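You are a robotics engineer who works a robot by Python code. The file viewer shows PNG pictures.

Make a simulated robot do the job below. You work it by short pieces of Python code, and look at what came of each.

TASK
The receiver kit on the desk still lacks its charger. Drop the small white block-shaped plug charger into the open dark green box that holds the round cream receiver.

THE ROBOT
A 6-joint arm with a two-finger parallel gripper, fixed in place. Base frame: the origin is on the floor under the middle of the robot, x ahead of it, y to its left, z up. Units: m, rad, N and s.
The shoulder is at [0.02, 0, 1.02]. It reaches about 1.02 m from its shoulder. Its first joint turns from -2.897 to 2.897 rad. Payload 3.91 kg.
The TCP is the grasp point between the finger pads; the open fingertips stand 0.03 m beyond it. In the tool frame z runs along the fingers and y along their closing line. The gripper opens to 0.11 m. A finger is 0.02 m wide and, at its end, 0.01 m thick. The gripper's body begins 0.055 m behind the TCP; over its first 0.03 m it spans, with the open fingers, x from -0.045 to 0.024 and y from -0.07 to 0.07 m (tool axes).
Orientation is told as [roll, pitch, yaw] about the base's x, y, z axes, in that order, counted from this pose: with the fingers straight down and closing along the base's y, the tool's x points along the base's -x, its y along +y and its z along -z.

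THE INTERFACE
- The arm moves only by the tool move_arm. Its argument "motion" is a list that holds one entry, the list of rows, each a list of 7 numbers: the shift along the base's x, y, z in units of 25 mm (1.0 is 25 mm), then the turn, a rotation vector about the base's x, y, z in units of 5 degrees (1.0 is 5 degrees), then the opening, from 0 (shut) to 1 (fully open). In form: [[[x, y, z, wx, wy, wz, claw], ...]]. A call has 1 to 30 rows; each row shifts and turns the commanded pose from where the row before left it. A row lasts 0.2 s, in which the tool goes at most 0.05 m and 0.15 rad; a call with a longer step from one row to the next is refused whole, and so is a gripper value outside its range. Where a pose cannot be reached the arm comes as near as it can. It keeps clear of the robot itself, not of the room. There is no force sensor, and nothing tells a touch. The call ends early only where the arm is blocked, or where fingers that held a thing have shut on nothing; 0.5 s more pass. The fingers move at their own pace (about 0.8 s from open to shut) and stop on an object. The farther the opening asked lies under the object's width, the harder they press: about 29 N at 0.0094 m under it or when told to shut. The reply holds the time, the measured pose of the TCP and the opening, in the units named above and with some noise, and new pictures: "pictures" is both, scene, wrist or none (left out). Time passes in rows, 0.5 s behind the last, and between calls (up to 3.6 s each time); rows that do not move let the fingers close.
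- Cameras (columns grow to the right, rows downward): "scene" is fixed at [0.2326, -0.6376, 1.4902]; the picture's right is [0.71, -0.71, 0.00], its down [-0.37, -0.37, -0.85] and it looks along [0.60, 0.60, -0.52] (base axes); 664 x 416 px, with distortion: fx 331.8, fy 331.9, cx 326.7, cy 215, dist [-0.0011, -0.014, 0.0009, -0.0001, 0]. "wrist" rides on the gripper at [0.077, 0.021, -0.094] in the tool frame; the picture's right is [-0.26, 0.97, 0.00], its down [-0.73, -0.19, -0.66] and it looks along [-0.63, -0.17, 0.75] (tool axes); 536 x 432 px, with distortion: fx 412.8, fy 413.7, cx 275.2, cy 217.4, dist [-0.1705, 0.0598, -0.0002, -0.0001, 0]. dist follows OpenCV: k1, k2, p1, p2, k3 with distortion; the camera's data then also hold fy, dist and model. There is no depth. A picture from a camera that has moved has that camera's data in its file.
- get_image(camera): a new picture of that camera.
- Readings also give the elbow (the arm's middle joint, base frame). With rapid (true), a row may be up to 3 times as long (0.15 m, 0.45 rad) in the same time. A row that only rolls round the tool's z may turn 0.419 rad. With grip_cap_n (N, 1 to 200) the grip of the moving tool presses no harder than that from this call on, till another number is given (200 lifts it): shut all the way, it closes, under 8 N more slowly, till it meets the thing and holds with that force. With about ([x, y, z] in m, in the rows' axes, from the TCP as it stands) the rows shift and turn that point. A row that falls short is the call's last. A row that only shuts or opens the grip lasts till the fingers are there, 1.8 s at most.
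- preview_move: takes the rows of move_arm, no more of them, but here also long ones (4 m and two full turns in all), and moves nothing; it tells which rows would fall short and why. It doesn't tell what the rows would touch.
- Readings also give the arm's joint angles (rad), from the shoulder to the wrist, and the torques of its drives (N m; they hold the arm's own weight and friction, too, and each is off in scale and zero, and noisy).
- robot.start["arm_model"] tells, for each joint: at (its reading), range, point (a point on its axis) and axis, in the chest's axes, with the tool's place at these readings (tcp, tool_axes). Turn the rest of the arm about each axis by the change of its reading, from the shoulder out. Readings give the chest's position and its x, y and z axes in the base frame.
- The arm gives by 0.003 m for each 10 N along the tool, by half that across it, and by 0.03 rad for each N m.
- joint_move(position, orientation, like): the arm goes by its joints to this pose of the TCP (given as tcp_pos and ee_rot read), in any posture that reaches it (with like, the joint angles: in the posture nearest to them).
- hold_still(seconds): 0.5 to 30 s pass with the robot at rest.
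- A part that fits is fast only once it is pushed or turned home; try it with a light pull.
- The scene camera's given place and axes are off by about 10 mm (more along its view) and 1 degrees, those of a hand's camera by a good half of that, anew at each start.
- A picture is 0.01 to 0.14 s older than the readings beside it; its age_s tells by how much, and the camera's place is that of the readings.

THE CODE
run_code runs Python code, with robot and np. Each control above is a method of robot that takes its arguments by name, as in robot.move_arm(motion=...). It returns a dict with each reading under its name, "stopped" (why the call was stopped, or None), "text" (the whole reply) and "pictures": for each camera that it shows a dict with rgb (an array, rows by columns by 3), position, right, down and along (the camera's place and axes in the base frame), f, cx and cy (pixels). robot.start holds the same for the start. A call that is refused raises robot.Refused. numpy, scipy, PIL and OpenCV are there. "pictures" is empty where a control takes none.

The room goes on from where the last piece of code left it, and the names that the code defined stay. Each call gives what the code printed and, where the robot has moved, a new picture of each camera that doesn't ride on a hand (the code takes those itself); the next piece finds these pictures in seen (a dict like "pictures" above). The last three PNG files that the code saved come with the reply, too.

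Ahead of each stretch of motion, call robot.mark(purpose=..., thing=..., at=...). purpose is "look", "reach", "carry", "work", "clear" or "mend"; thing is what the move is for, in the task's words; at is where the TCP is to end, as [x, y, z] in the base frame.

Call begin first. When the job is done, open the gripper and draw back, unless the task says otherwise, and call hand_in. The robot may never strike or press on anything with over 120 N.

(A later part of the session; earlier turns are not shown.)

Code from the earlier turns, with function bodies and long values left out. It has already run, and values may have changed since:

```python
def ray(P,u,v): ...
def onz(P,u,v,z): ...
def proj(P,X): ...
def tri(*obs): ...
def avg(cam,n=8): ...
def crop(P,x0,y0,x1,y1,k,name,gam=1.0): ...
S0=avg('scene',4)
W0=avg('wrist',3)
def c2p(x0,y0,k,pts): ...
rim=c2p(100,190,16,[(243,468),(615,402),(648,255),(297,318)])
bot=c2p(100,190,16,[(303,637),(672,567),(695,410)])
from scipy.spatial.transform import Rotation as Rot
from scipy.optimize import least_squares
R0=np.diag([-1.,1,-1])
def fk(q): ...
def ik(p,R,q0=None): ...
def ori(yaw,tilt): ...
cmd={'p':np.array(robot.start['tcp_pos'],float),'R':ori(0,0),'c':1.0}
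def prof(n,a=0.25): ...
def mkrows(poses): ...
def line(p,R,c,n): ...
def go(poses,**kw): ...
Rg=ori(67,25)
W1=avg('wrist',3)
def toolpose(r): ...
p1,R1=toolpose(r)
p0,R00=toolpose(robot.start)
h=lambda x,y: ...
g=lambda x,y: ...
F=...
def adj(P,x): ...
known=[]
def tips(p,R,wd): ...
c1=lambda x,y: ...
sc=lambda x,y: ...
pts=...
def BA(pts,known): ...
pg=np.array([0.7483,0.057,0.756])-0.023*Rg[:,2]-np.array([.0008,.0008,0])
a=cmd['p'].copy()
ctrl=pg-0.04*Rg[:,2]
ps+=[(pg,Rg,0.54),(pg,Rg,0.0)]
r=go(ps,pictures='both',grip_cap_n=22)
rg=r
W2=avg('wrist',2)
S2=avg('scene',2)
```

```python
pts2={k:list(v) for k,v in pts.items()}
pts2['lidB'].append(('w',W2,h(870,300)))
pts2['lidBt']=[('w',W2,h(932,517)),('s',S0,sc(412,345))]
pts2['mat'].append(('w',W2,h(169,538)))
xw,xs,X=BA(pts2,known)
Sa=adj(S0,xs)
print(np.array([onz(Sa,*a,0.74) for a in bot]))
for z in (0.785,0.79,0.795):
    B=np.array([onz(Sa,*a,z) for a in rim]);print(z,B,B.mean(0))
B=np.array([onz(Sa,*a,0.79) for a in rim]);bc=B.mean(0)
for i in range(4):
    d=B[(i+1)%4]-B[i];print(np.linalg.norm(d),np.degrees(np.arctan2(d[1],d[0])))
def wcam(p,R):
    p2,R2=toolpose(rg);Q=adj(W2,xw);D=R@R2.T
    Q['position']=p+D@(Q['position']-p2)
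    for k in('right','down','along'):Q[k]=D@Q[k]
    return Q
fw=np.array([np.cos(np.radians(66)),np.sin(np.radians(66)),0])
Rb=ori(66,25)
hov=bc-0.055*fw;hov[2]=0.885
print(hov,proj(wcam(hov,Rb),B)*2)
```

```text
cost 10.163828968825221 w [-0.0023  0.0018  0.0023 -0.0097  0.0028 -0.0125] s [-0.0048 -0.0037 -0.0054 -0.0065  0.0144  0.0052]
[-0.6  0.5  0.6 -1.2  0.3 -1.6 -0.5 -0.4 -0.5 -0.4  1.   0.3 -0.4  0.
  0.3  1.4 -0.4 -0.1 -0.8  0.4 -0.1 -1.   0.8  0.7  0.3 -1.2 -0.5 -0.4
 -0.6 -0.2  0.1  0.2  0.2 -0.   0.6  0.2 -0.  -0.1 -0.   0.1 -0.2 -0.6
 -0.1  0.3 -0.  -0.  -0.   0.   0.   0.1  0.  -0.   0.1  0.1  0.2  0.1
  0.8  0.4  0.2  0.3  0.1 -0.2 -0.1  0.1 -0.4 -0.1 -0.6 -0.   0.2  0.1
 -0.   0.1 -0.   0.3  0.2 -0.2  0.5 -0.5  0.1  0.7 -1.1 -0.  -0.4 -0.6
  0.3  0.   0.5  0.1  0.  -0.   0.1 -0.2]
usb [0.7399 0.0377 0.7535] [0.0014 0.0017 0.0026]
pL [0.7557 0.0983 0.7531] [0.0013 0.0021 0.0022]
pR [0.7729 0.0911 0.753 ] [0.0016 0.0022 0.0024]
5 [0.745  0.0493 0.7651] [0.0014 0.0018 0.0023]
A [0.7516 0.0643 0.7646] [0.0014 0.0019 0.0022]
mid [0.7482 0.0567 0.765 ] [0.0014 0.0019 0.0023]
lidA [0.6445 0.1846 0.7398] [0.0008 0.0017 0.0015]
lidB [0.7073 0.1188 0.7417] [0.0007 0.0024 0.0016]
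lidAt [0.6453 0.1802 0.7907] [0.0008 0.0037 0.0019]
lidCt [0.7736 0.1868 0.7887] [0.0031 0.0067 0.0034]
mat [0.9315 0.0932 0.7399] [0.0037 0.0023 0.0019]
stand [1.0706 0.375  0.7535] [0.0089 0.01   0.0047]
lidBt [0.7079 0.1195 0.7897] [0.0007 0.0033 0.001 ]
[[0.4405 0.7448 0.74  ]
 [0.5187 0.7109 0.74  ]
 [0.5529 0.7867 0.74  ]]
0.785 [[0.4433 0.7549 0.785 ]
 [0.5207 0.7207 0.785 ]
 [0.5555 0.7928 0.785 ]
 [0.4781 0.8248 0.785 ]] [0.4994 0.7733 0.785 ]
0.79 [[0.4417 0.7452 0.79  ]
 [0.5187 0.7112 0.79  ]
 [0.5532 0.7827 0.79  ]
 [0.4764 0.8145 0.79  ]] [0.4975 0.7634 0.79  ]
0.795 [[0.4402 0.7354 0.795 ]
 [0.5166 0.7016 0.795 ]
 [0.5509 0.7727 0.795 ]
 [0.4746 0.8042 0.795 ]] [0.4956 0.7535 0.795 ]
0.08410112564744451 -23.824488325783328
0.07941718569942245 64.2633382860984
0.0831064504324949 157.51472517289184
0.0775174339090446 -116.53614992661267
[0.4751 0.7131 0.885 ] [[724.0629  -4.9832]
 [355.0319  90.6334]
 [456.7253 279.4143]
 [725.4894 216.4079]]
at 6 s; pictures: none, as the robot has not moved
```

```python
from math import comb
def bez(C,n,a=0.25):
    C=np.array(C);t=np.linspace(0,1,600);m=len(C)-1
    P=sum(comb(m,i)*((1-t)**(m-i)*t**i)[:,None]*C[i] for i in range(m+1))
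    L=np.r_[0,np.cumsum(np.linalg.norm(np.diff(P,axis=0),axis=1))]
    s=prof(n,a);return np.array([np.interp(s*L[-1],L,P[:,k]) for k in range(3)]).T,s
hov=bc-0.068*fw;hov[2]=0.885
a=cmd['p']
P,s=bez([a,a+[0,0,.12],a+[-.01,.03,.19],hov+[.07,-.2,.04],hov],26)
rv=Rot.from_matrix(Rb@Rg.T).as_rotvec()
ps=[(p,Rot.from_rotvec(k*rv).as_matrix()@Rg,0.0) for p,k in zip(P,s)]
print(P[:8]-a,np.linalg.norm(np.diff(P,axis=0),axis=1).max())
pv=robot.preview_move(motion=mkrows(ps))['text'];print(pv)
low=[np.linalg.norm((p-a)[:2]) for p in P if p[2]-a[2]<0.065]
if 'every row' in pv and max(low)<0.015:
    robot.mark(purpose='carry',thing='small white plug charger',at=[float(bc[0]-0.017*fw[0]),float(bc[1]-0.017*fw[1]),0.80])
    r=go(ps,pictures='both');r3=r
    W3=avg('wrist',4);S3=avg('scene',3)
    crop(W3,0,0,536,432,2,'w3.png',0.7);crop(S3,60,140,200,250,7,'s3.png',0.7)
```

```text
[[-0.      0.      0.0031]
 [-0.0001  0.0002  0.0125]
 [-0.0004  0.001   0.0282]
 [-0.0017  0.0042  0.0498]
 [-0.0056  0.0136  0.076 ]
 [-0.0145  0.0342  0.1018]
 [-0.0286  0.0666  0.1219]
 [-0.0441  0.1021  0.1341]] 0.04072129101926333
every row is in reach
time_s: 11.7
tcp_pos: [0.4683, 0.7009, 0.8857]
ee_rot: [0.001, -0.436, 1.157]
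width: 0.0353
joint angles: [-0.984, 1.159, 0.0, 0.703, 0.096, 0.852, -0.22]
joint torques: [1.98, -34.17, 0.59, -7.54, 0.05, -0.33, -0.06]
elbow: [0.2258, 0.3105, 1.2159]
joints allow a turn about the tool's z of: [3.142, -2.793]
chest position: [0.0005, 0.0004, 1.0192]
chest axes: [[1.0, 0.0, 0.0], [0.0, 1.0, 0.0], [0.0, 0.0, 1.0]] 
stopped None cmd [0.4698 0.7013 0.885 ]
at 12 s; pictures: scene, w3.png, s3.png
```

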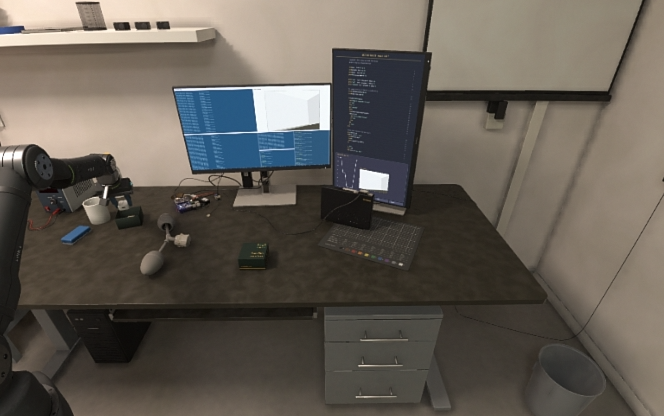

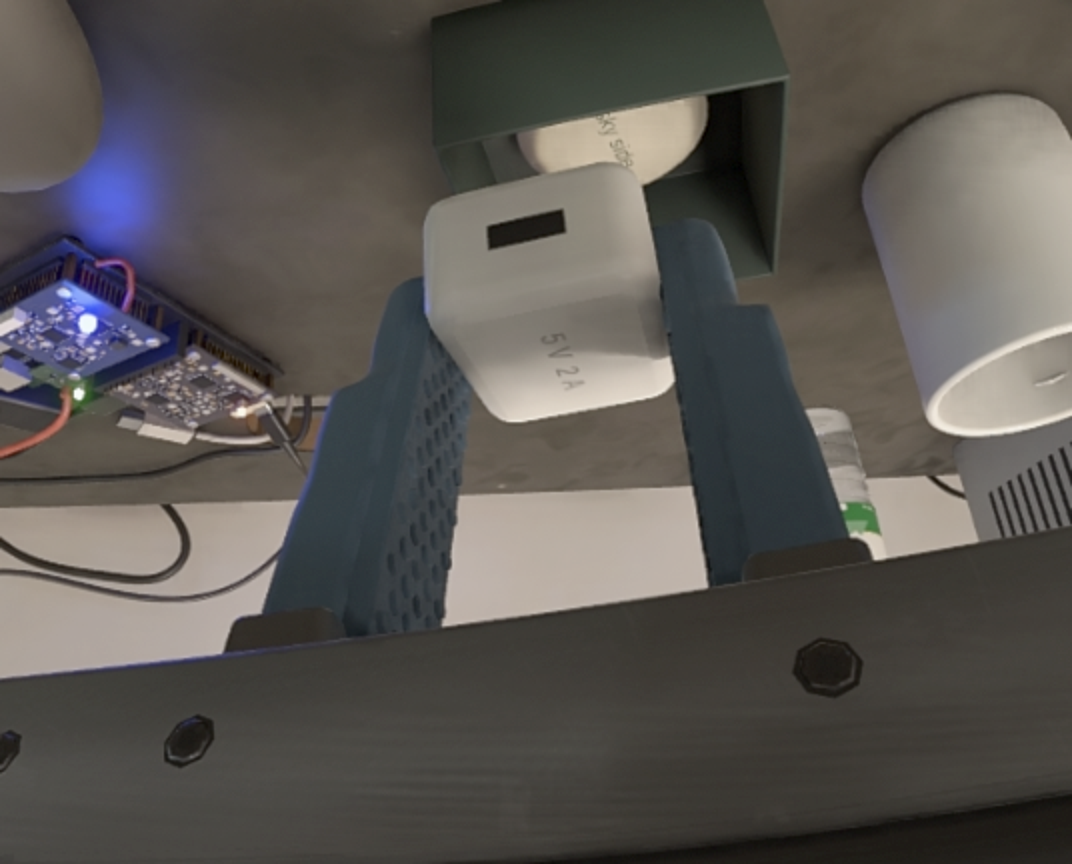

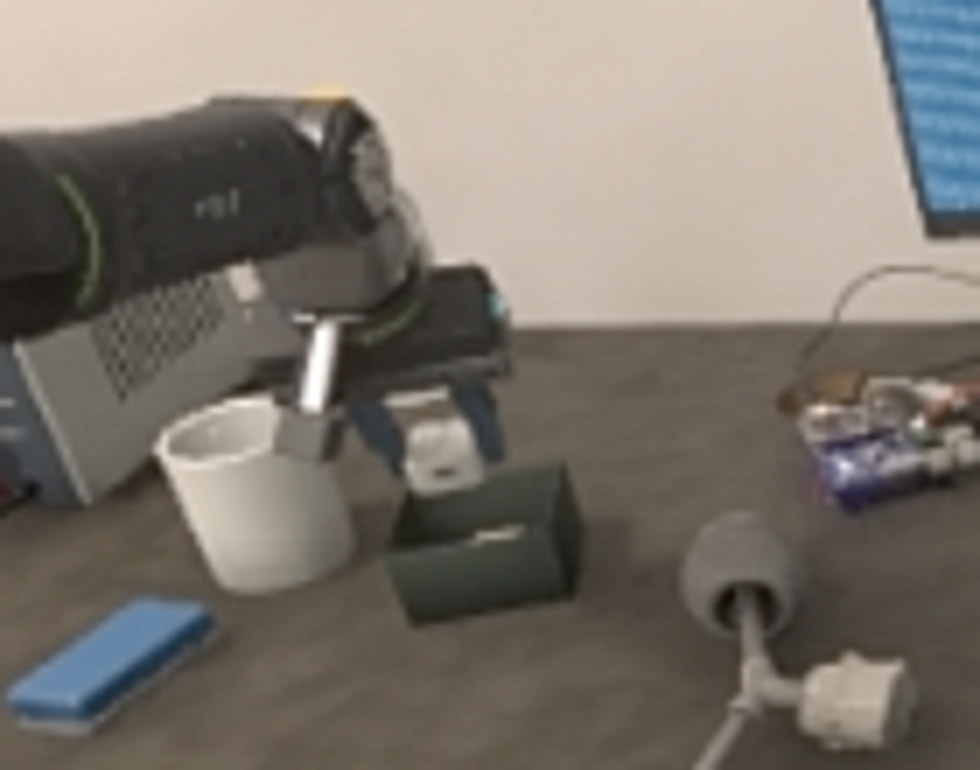

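```python
crop(W3,200,0,410,150,6,'b3.png',0.55)
p3,R3=toolpose(r3);p2,R2=toolpose(rg)
pts3={k:list(v) for k,v in pts2.items()}
pts3['NL']=[('w',W3,h(789,75)),('s',S0,rim[0])]
pts3['NR']=[('w',W3,h(434,146)),('s',S0,rim[1])]
pts3['FL']=[('w',W3,h(775,274)),('s',S0,rim[3])]
pts3['NRb']=[('w',W3,h(431,17)),('s',S0,bot[1])]
usb3=p3+R3@R2.T@(onz(adj(W2,xw),*h(526.5,229.5),0.7533)-p2)
known3=known+[('s',S3,usb3,c2p(60,140,7,[(445,472)])[0],0.5)]
xw,xs,X=BA(pts3,known3)
Wa=adj(W3,xw);Sa=adj(S0,xs)
print('NRb',onz(Wa,*h(431,17),0.74),'FL floor',onz(Wa,*h(742,166),0.742))
for z in (.786,.788,.79,.792):
    Bw=np.array([onz(Wa,*h(*u),z) for u in [(789,75),(434,146),(775,274)]]);print(z,Bw,(Bw[1]+Bw[2])/2)
    for d in (Bw[1]-Bw[0],Bw[2]-Bw[0]):print(np.linalg.norm(d),np.degrees(np.arctan2(d[1],d[0])))
print('usb in grasp',onz(adj(W2,xw),*h(526.5,229.5),0.7533),'mid',onz(adj(W2,xw),*h(563,364),0.765),p2)
```

```text
cost 15.11991541687454 w [-0.0029  0.0021  0.0023 -0.008   0.0064 -0.0141] s [ 0.0077 -0.0038 -0.0211 -0.0048  0.0053  0.007 ]
[-0.7  0.5  0.6 -1.   0.8 -1.8  0.8 -0.4 -2.1 -0.3  0.4  0.5 -0.4 -0.2
  0.2  1.3 -0.4  0.1 -0.9  0.6 -0.  -1.2  0.7  0.6  0.4 -1.1 -1.  -0.8
 -0.3 -0.1 -1.  -0.1  0.1  0.1  0.2 -0.   0.5  0.1 -0.1 -0.1 -0.   0.1
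 -0.2 -0.6 -0.1  0.3 -0.  -0.  -0.   0.   0.   0.1  0.  -0.1  0.1  0.1
  0.2  0.   0.7  0.4  0.2 -0.2  0.1  0.1  0.8  0.3 -0.3  0.2 -0.1 -0.1
  0.2 -0.2 -0.   0.2 -0.1  0.6  0.2 -0.2  0.4 -0.4 -0.1  1.1 -1.3  0.2
 -0.4 -0.8  0.6  0.1  0.9  0.1  0.1 -0.1  0.2 -0.3 -0.1  0.  -0.4  0.2
 -0.   0.1 -0.1  0.3  0.2 -0.2  0.5 -0.7  0.  -0.   0.  -0. ]
usb [0.7409 0.0391 0.7514] [0.0013 0.0016 0.0025]
pL [0.7563 0.1    0.7514] [0.0013 0.002  0.0021]
pR [0.7738 0.0928 0.7513] [0.0015 0.0021 0.0023]
5 [0.746  0.0507 0.7633] [0.0013 0.0017 0.0023]
A [0.7525 0.0658 0.7629] [0.0013 0.0018 0.0022]
mid [0.7491 0.0582 0.7633] [0.0013 0.0018 0.0022]
lidA [0.6437 0.1862 0.7386] [0.0008 0.0016 0.0015]
lidB [0.7071 0.1195 0.7411] [0.0007 0.0024 0.0016]
lidAt [0.6444 0.1843 0.7886] [0.0008 0.0035 0.0018]
lidCt [0.7756 0.1929 0.7858] [0.0031 0.0067 0.0034]
mat [0.9327 0.0947 0.7392] [0.0037 0.0022 0.0019]
stand [1.0787 0.3873 0.7493] [0.0084 0.0095 0.0046]
lidBt [0.708  0.1214 0.7892] [0.0007 0.0034 0.001 ]
NL [0.4338 0.7666 0.7882] [0.0011 0.0062 0.006 ]
NR [0.5119 0.7258 0.7907] [0.0023 0.0026 0.0033]
FL [0.4737 0.8557 0.7812] [0.004  0.0153 0.0098]
NRb [0.5124 0.727  0.7396] [0.002  0.0023 0.0036]
NRb [0.5122 0.7268 0.74  ] FL floor [0.4716 0.8429 0.742 ]
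0.786 [[0.4341 0.7689 0.786 ]
 [0.515  0.7293 0.786 ]
 [0.472  0.8484 0.786 ]] [0.4935 0.7889 0.786 ]
0.09007564272064231 -26.061967234063413
0.08813118946697396 64.52603336255928
0.788 [[0.4338 0.7668 0.788 ]
 [0.5136 0.7278 0.788 ]
 [0.4712 0.8454 0.788 ]] [0.4924 0.7866 0.788 ]
0.08889959601575474 -26.061967234063438
0.08698052995636799 64.52603336255929
0.79 [[0.4335 0.7648 0.79  ]
 [0.5123 0.7263 0.79  ]
 [0.4704 0.8423 0.79  ]] [0.4913 0.7843 0.79  ]
0.08772354931086722 -26.06196723406345
0.08582987044576187 64.5260333625593
0.792 [[0.4331 0.7628 0.792 ]
 [0.5109 0.7247 0.792 ]
 [0.4696 0.8392 0.792 ]] [0.4902 0.782  0.792 ]
0.08654750260597965 -26.061967234063474
0.0846792109351558 64.52603336255929
usb in grasp [0.7386 0.0387 0.7533] mid [0.7471 0.0577 0.765 ] [0.7436 0.0492 0.7758]
at 12 s; pictures: b3.png
```

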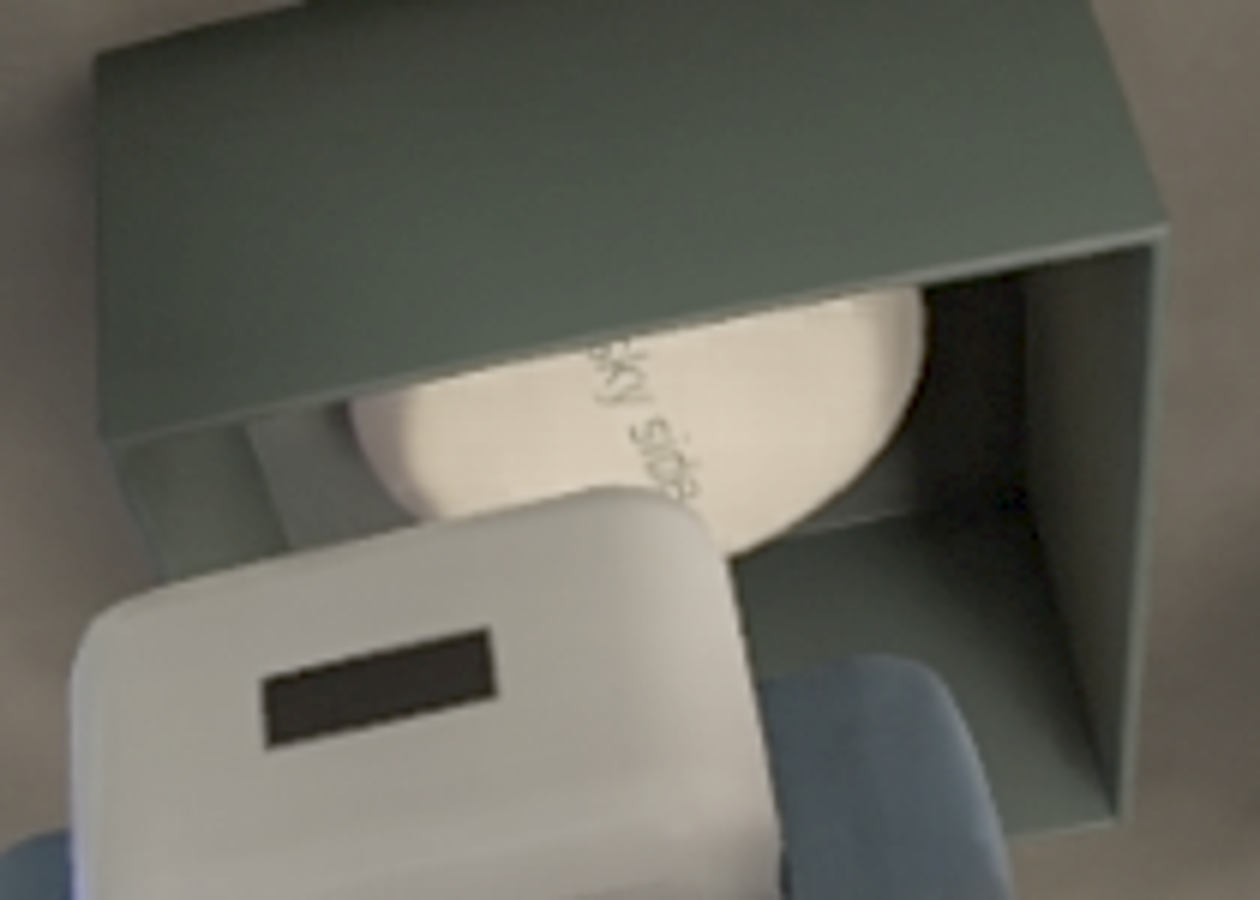

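```python
b=lambda x,y:c2p(200,0,6,[(x,y)])[0]
yaw=64.3;fw=np.array([np.cos(np.radians(yaw)),np.sin(np.radians(yaw)),0]);lf=np.array([-fw[1],fw[0],0])
bc=np.array([0.4915,0.7847,0.79])
loc=lambda p:np.array([(p-bc)@fw,(p-bc)@lf,p[2]])
outl=[(922,295),(925,350),(900,420),(850,480),(790,527),(735,557),(350,410),(365,460),(412,515)]
for z in (.75,.755,.758,.761,.765,.77):
    O=np.array([loc(onz(Wa,*b(*u),z-0.003)) for u in outl])
    o=least_squares(lambda x:np.linalg.norm(O[:,:2]-x[:2],axis=1)-x[2],[0,0,.03])
    print(z,'text',loc(onz(Wa,*b(642,418),z)),'circle',o.x,'far',o.x[0]+o.x[2],'scene far',loc(onz(Sa,*c2p(100,190,16,[(500,408)])[0],z-0.001)))
print([loc(onz(Sa,*a,0.79)) for a in rim])
print('floor lines',loc(onz(Wa,*b(245,425),.742)),loc(onz(Wa,*b(288,548),.742)),loc(onz(Wa,*b(1028,275),.742)),loc(onz(Wa,*b(1030,495),.742)),loc(onz(Wa,*b(850,523),.742)))
# finger thickness, from the wrist picture on the plane tool x = 0.008
for u in [(712,225),(738,303),(769,306),(803,400),(846,536),(390,292),(370,375),(331,396),(265,610)]:
    o,d=ray(Wa,*h(*u));o=R3.T@(o-p3);d=R3.T@d;print(u,o+d*(0.009-o[0])/d[0])
```

```text
0.75 text [ 0.0097 -0.0001  0.75  ] circle [0.008  0.0003 0.0308] far 0.03873669860465611 scene far [0.0443 0.0055 0.749 ]
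0.755 text [ 0.0045 -0.0001  0.755 ] circle [0.0028 0.0002 0.03  ] far 0.03276800310369525 scene far [0.0346 0.003  0.754 ]
0.758 text [ 0.0013 -0.0001  0.758 ] circle [-0.0003  0.0002  0.0295] far 0.029186786407640303 scene far [0.0288 0.0014 0.757 ]
0.761 text [-0.0019 -0.0002  0.761 ] circle [-0.0034  0.0002  0.029 ] far 0.025605569695032394 scene far [ 0.0231 -0.0002  0.76  ]
0.765 text [-0.0061 -0.0002  0.765 ] circle [-0.0075  0.0002  0.0284] far 0.020830614476084246 scene far [ 0.0153 -0.0022  0.764 ]
0.77 text [-0.0114 -0.0002  0.77  ] circle [-0.0127  0.0002  0.0276] far 0.014861920792011978 scene far [ 0.0057 -0.0048  0.769 ]
[array([-0.0444,  0.0425,  0.79  ]), array([-0.0419, -0.0436,  0.79  ]), array([ 0.0399, -0.0429,  0.79  ]), array([0.0354, 0.0421, 0.79  ])]
floor lines [ 0.0065 -0.0425  0.742 ] [ 0.0272 -0.0429  0.742 ] [0.0079 0.0432 0.742 ] [0.0434 0.0436 0.742 ] [0.0424 0.022  0.742 ]
(712, 225) [0.009  0.0274 0.0235]
(738, 303) [0.009  0.0276 0.0009]
(769, 306) [ 0.009   0.0313 -0.0011]
(803, 400) [ 0.009   0.0314 -0.0207]
(846, 536) [ 0.009   0.0311 -0.0412]
(390, 292) [ 0.009  -0.026   0.0247]
(370, 375) [ 0.009  -0.0253  0.0017]
(331, 396) [ 0.009  -0.0308 -0.0014]
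(265, 610) [ 0.009  -0.0306 -0.0391]
at 12 s; pictures: none, as the robot has not moved
```

```python
pd=bc-0.0185*fw;pd[2]=0.7975
Rd=ori(yaw,25);a=cmd['p']
top=pd+[0,0,.075]
P,s=bez([a,top-0.015*fw+[0,0,.005],top-[0,0,.005],pd+[0,0,.04],pd],11,0.35)
rv=Rot.from_matrix(Rd@cmd['R'].T).as_rotvec()
ps=[(p,Rot.from_rotvec(min(1,k*1.6)*rv).as_matrix()@cmd['R'],0.0) for p,k in zip(P,s)]
print(np.array([loc(p) for p in P]))
pv=robot.preview_move(motion=mkrows(ps))['text'];print(pv)
if 'every row' in pv:
    robot.mark(purpose='carry',thing='small white plug charger',at=pd.tolist())
    r=go(ps,pictures='both');r4=r
    W4=avg('wrist',3);S4=avg('scene',3)
    crop(W4,0,0,536,432,2,'w4.png',0.7);crop(S4,60,140,200,250,7,'s4.png',0.7)
```

```text
[[-0.0823 -0.0159  0.8847]
 [-0.0756 -0.0138  0.8836]
 [-0.0645 -0.0104  0.8814]
 [-0.0491 -0.0061  0.8769]
 [-0.0336 -0.0024  0.8681]
 [-0.0236 -0.0006  0.8532]
 [-0.0197 -0.0001  0.8354]
 [-0.0187 -0.      0.8189]
 [-0.0185 -0.      0.807 ]
 [-0.0185 -0.      0.7999]
 [-0.0185 -0.      0.7975]]
every row is in reach
time_s: 14.2
tcp_pos: [0.4818, 0.7675, 0.7965]
ee_rot: [-0.002, -0.436, 1.126]
width: 0.0353
joint angles: [-1.019, 1.527, 0.0, 0.183, 0.051, 0.997, -0.122]
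joint torques: [1.4, -37.61, 0.53, -8.03, -0.05, -0.31, -0.04]
elbow: [0.2414, 0.356, 1.0702]
joints allow a turn about the tool's z of: [3.142, -2.793]
chest position: [0.0005, 0.0004, 1.0192]
chest axes: [[1.0, 0.0, 0.0], [0.0, 1.0, 0.0], [0.0, 0.0, 1.0]] 
stopped None cmd [0.4835 0.768  0.7975]
at 14 s; pictures: scene, w4.png, s4.png
```

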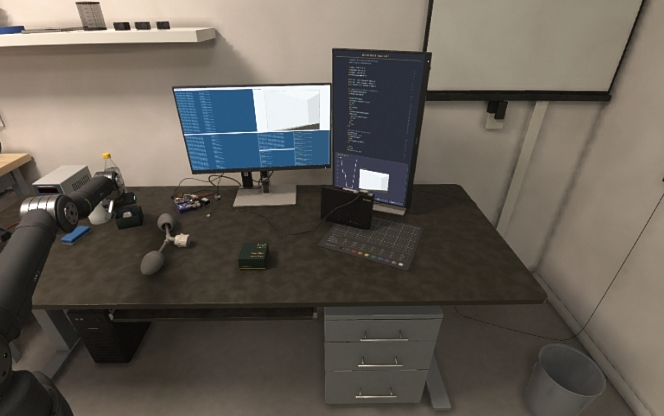

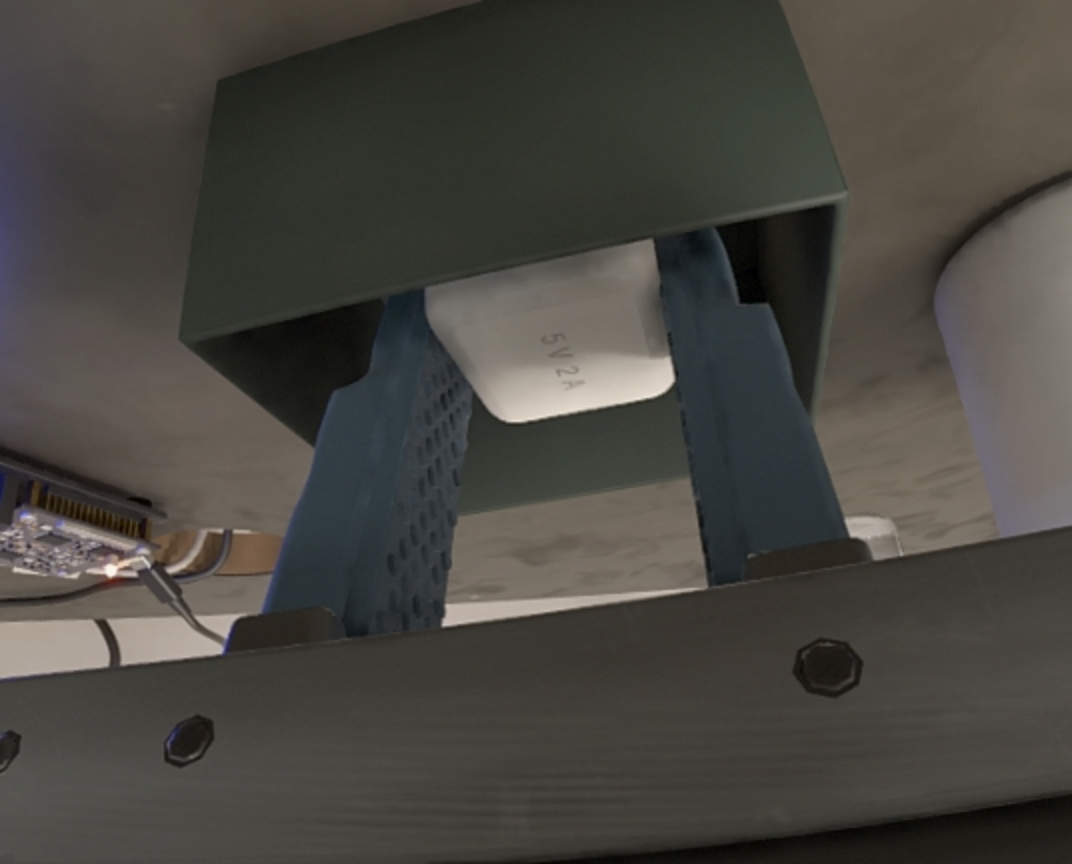

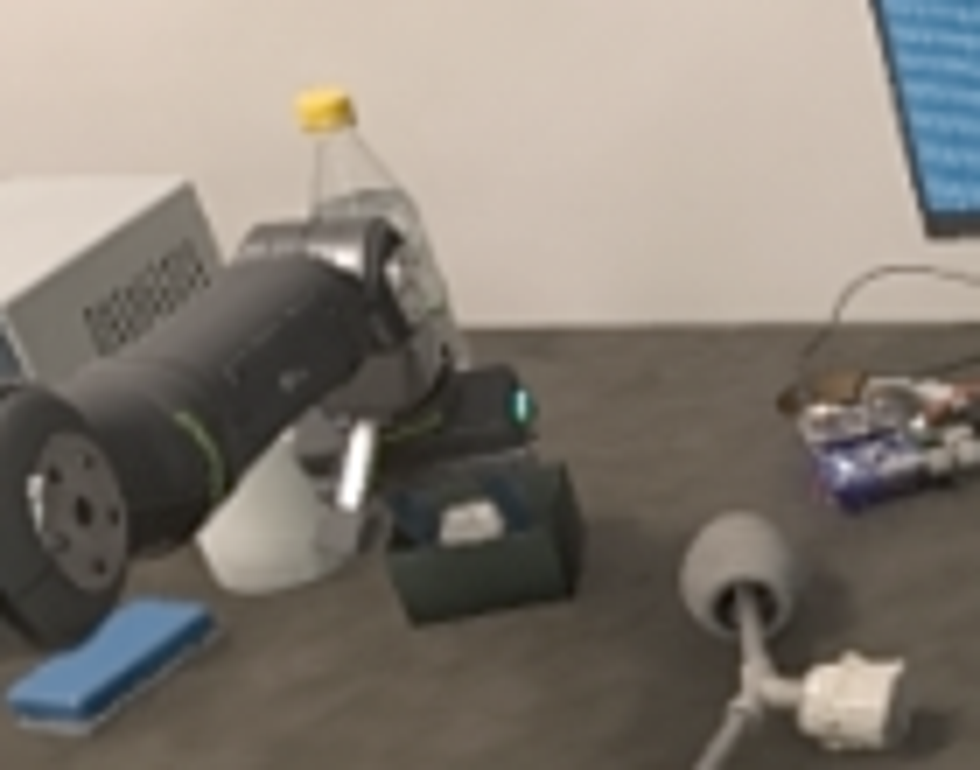

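```python
end=bc-0.10*fw;end[2]=0.925
robot.mark(purpose='clear',thing='small white plug charger',at=end.tolist())
P,s=bez([pd,pd+[0,0,.05],pd+[0,0,.085]-0.02*fw,end],10,0.35)
ps=[(pd,Rd,0.42),(pd,Rd,0.42)]+[(p,Rd,float(np.interp(p[2],[0.865,0.922],[0.42,1.0]))) for p in P]
r=go(ps,pictures='both')
W5=avg('wrist',3);S5=avg('scene',4)
crop(W5,0,0,536,432,2,'w5.png',0.7);crop(S5,50,170,210,290,7,'s5.png',0.75)
Wa5=adj(W5,xw)
print((proj(Wa5,np.array([[0.4335,0.7648,0.79],[0.5123,0.7263,0.79],[0.4704,0.8423,0.79]]))+.5)*2)
```

```text
time_s: 17.4
tcp_pos: [0.4496, 0.6928, 0.9247]
ee_rot: [-0.004, -0.443, 1.125]
width: 0.1097
joint angles: [-1.004, 1.061, 0.0, 0.792, 0.065, 0.846, -0.152]
joint torques: [1.29, -31.7, 0.32, -7.62, 0.1, -0.17, -0.15]
elbow: [0.2109, 0.296, 1.252]
joints allow a turn about the tool's z of: [3.142, -2.793]
chest position: [0.0005, 0.0004, 1.0192]
chest axes: [[1.0, 0.0, 0.0], [0.0, 1.0, 0.0], [0.0, 0.0, 1.0]] 
stopped None cmd [0.4481 0.6946 0.925 ]
[[710.9849  28.467 ]
 [411.3597  99.3841]
 [725.3437 214.0153]]
at 17 s; pictures: scene, w5.png, s5.png
```

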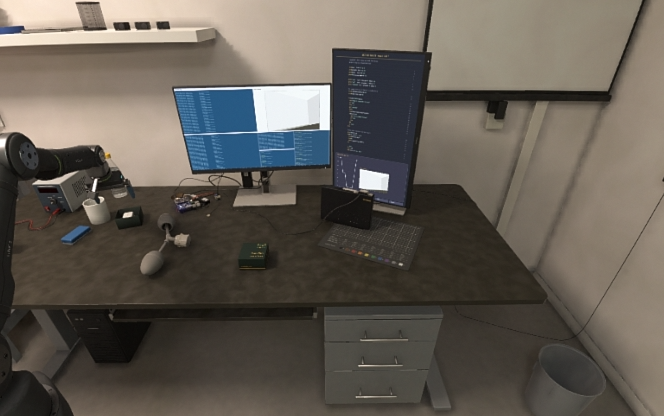

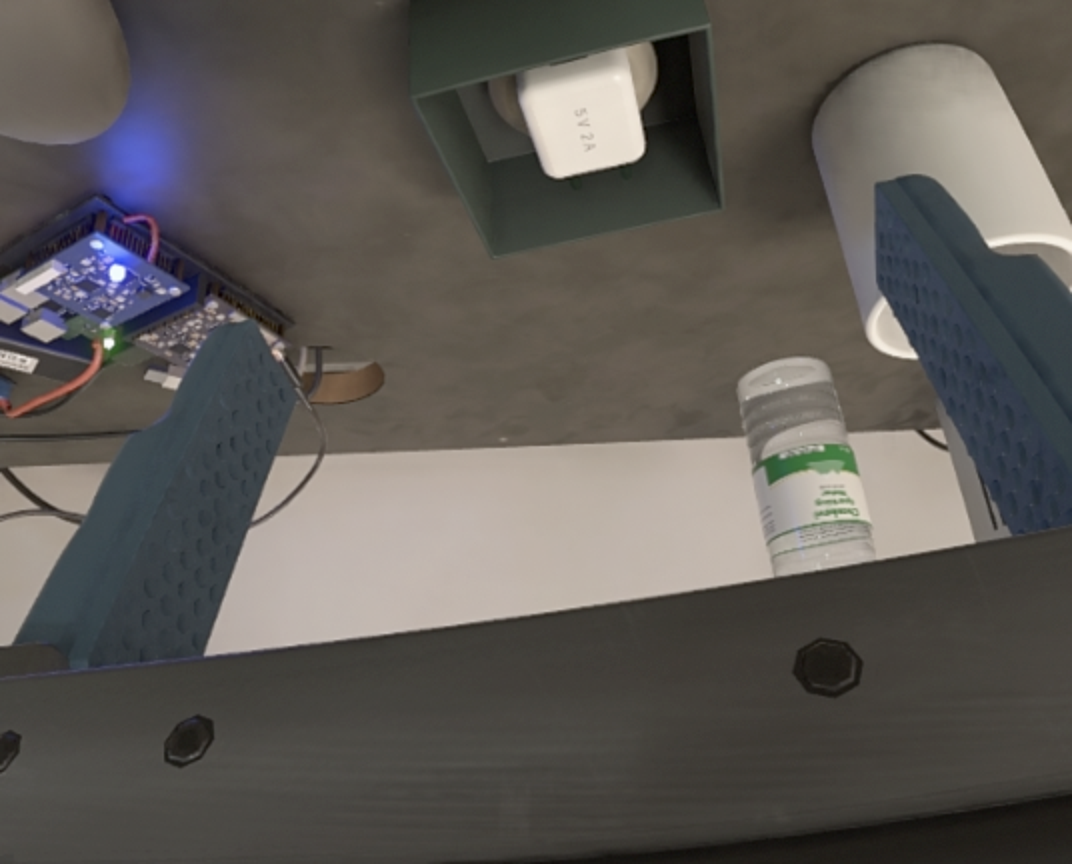

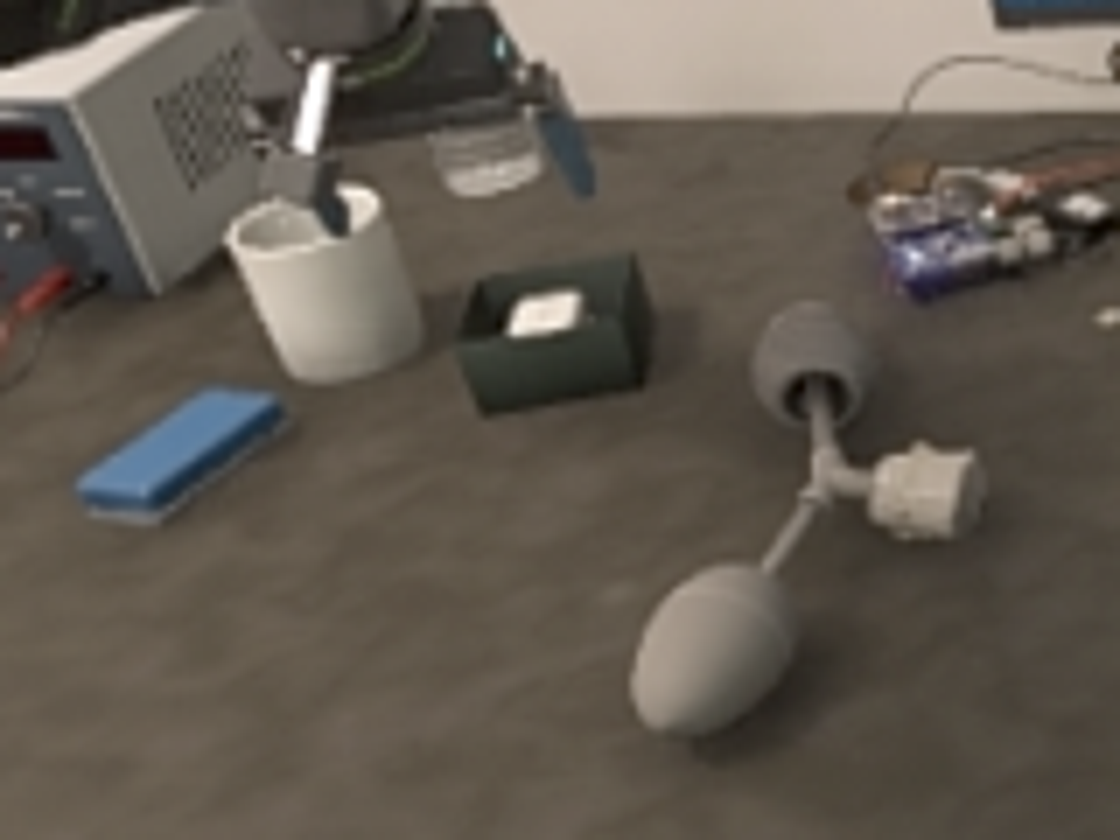

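Request:
hand_in()

```text
Handed in.
```

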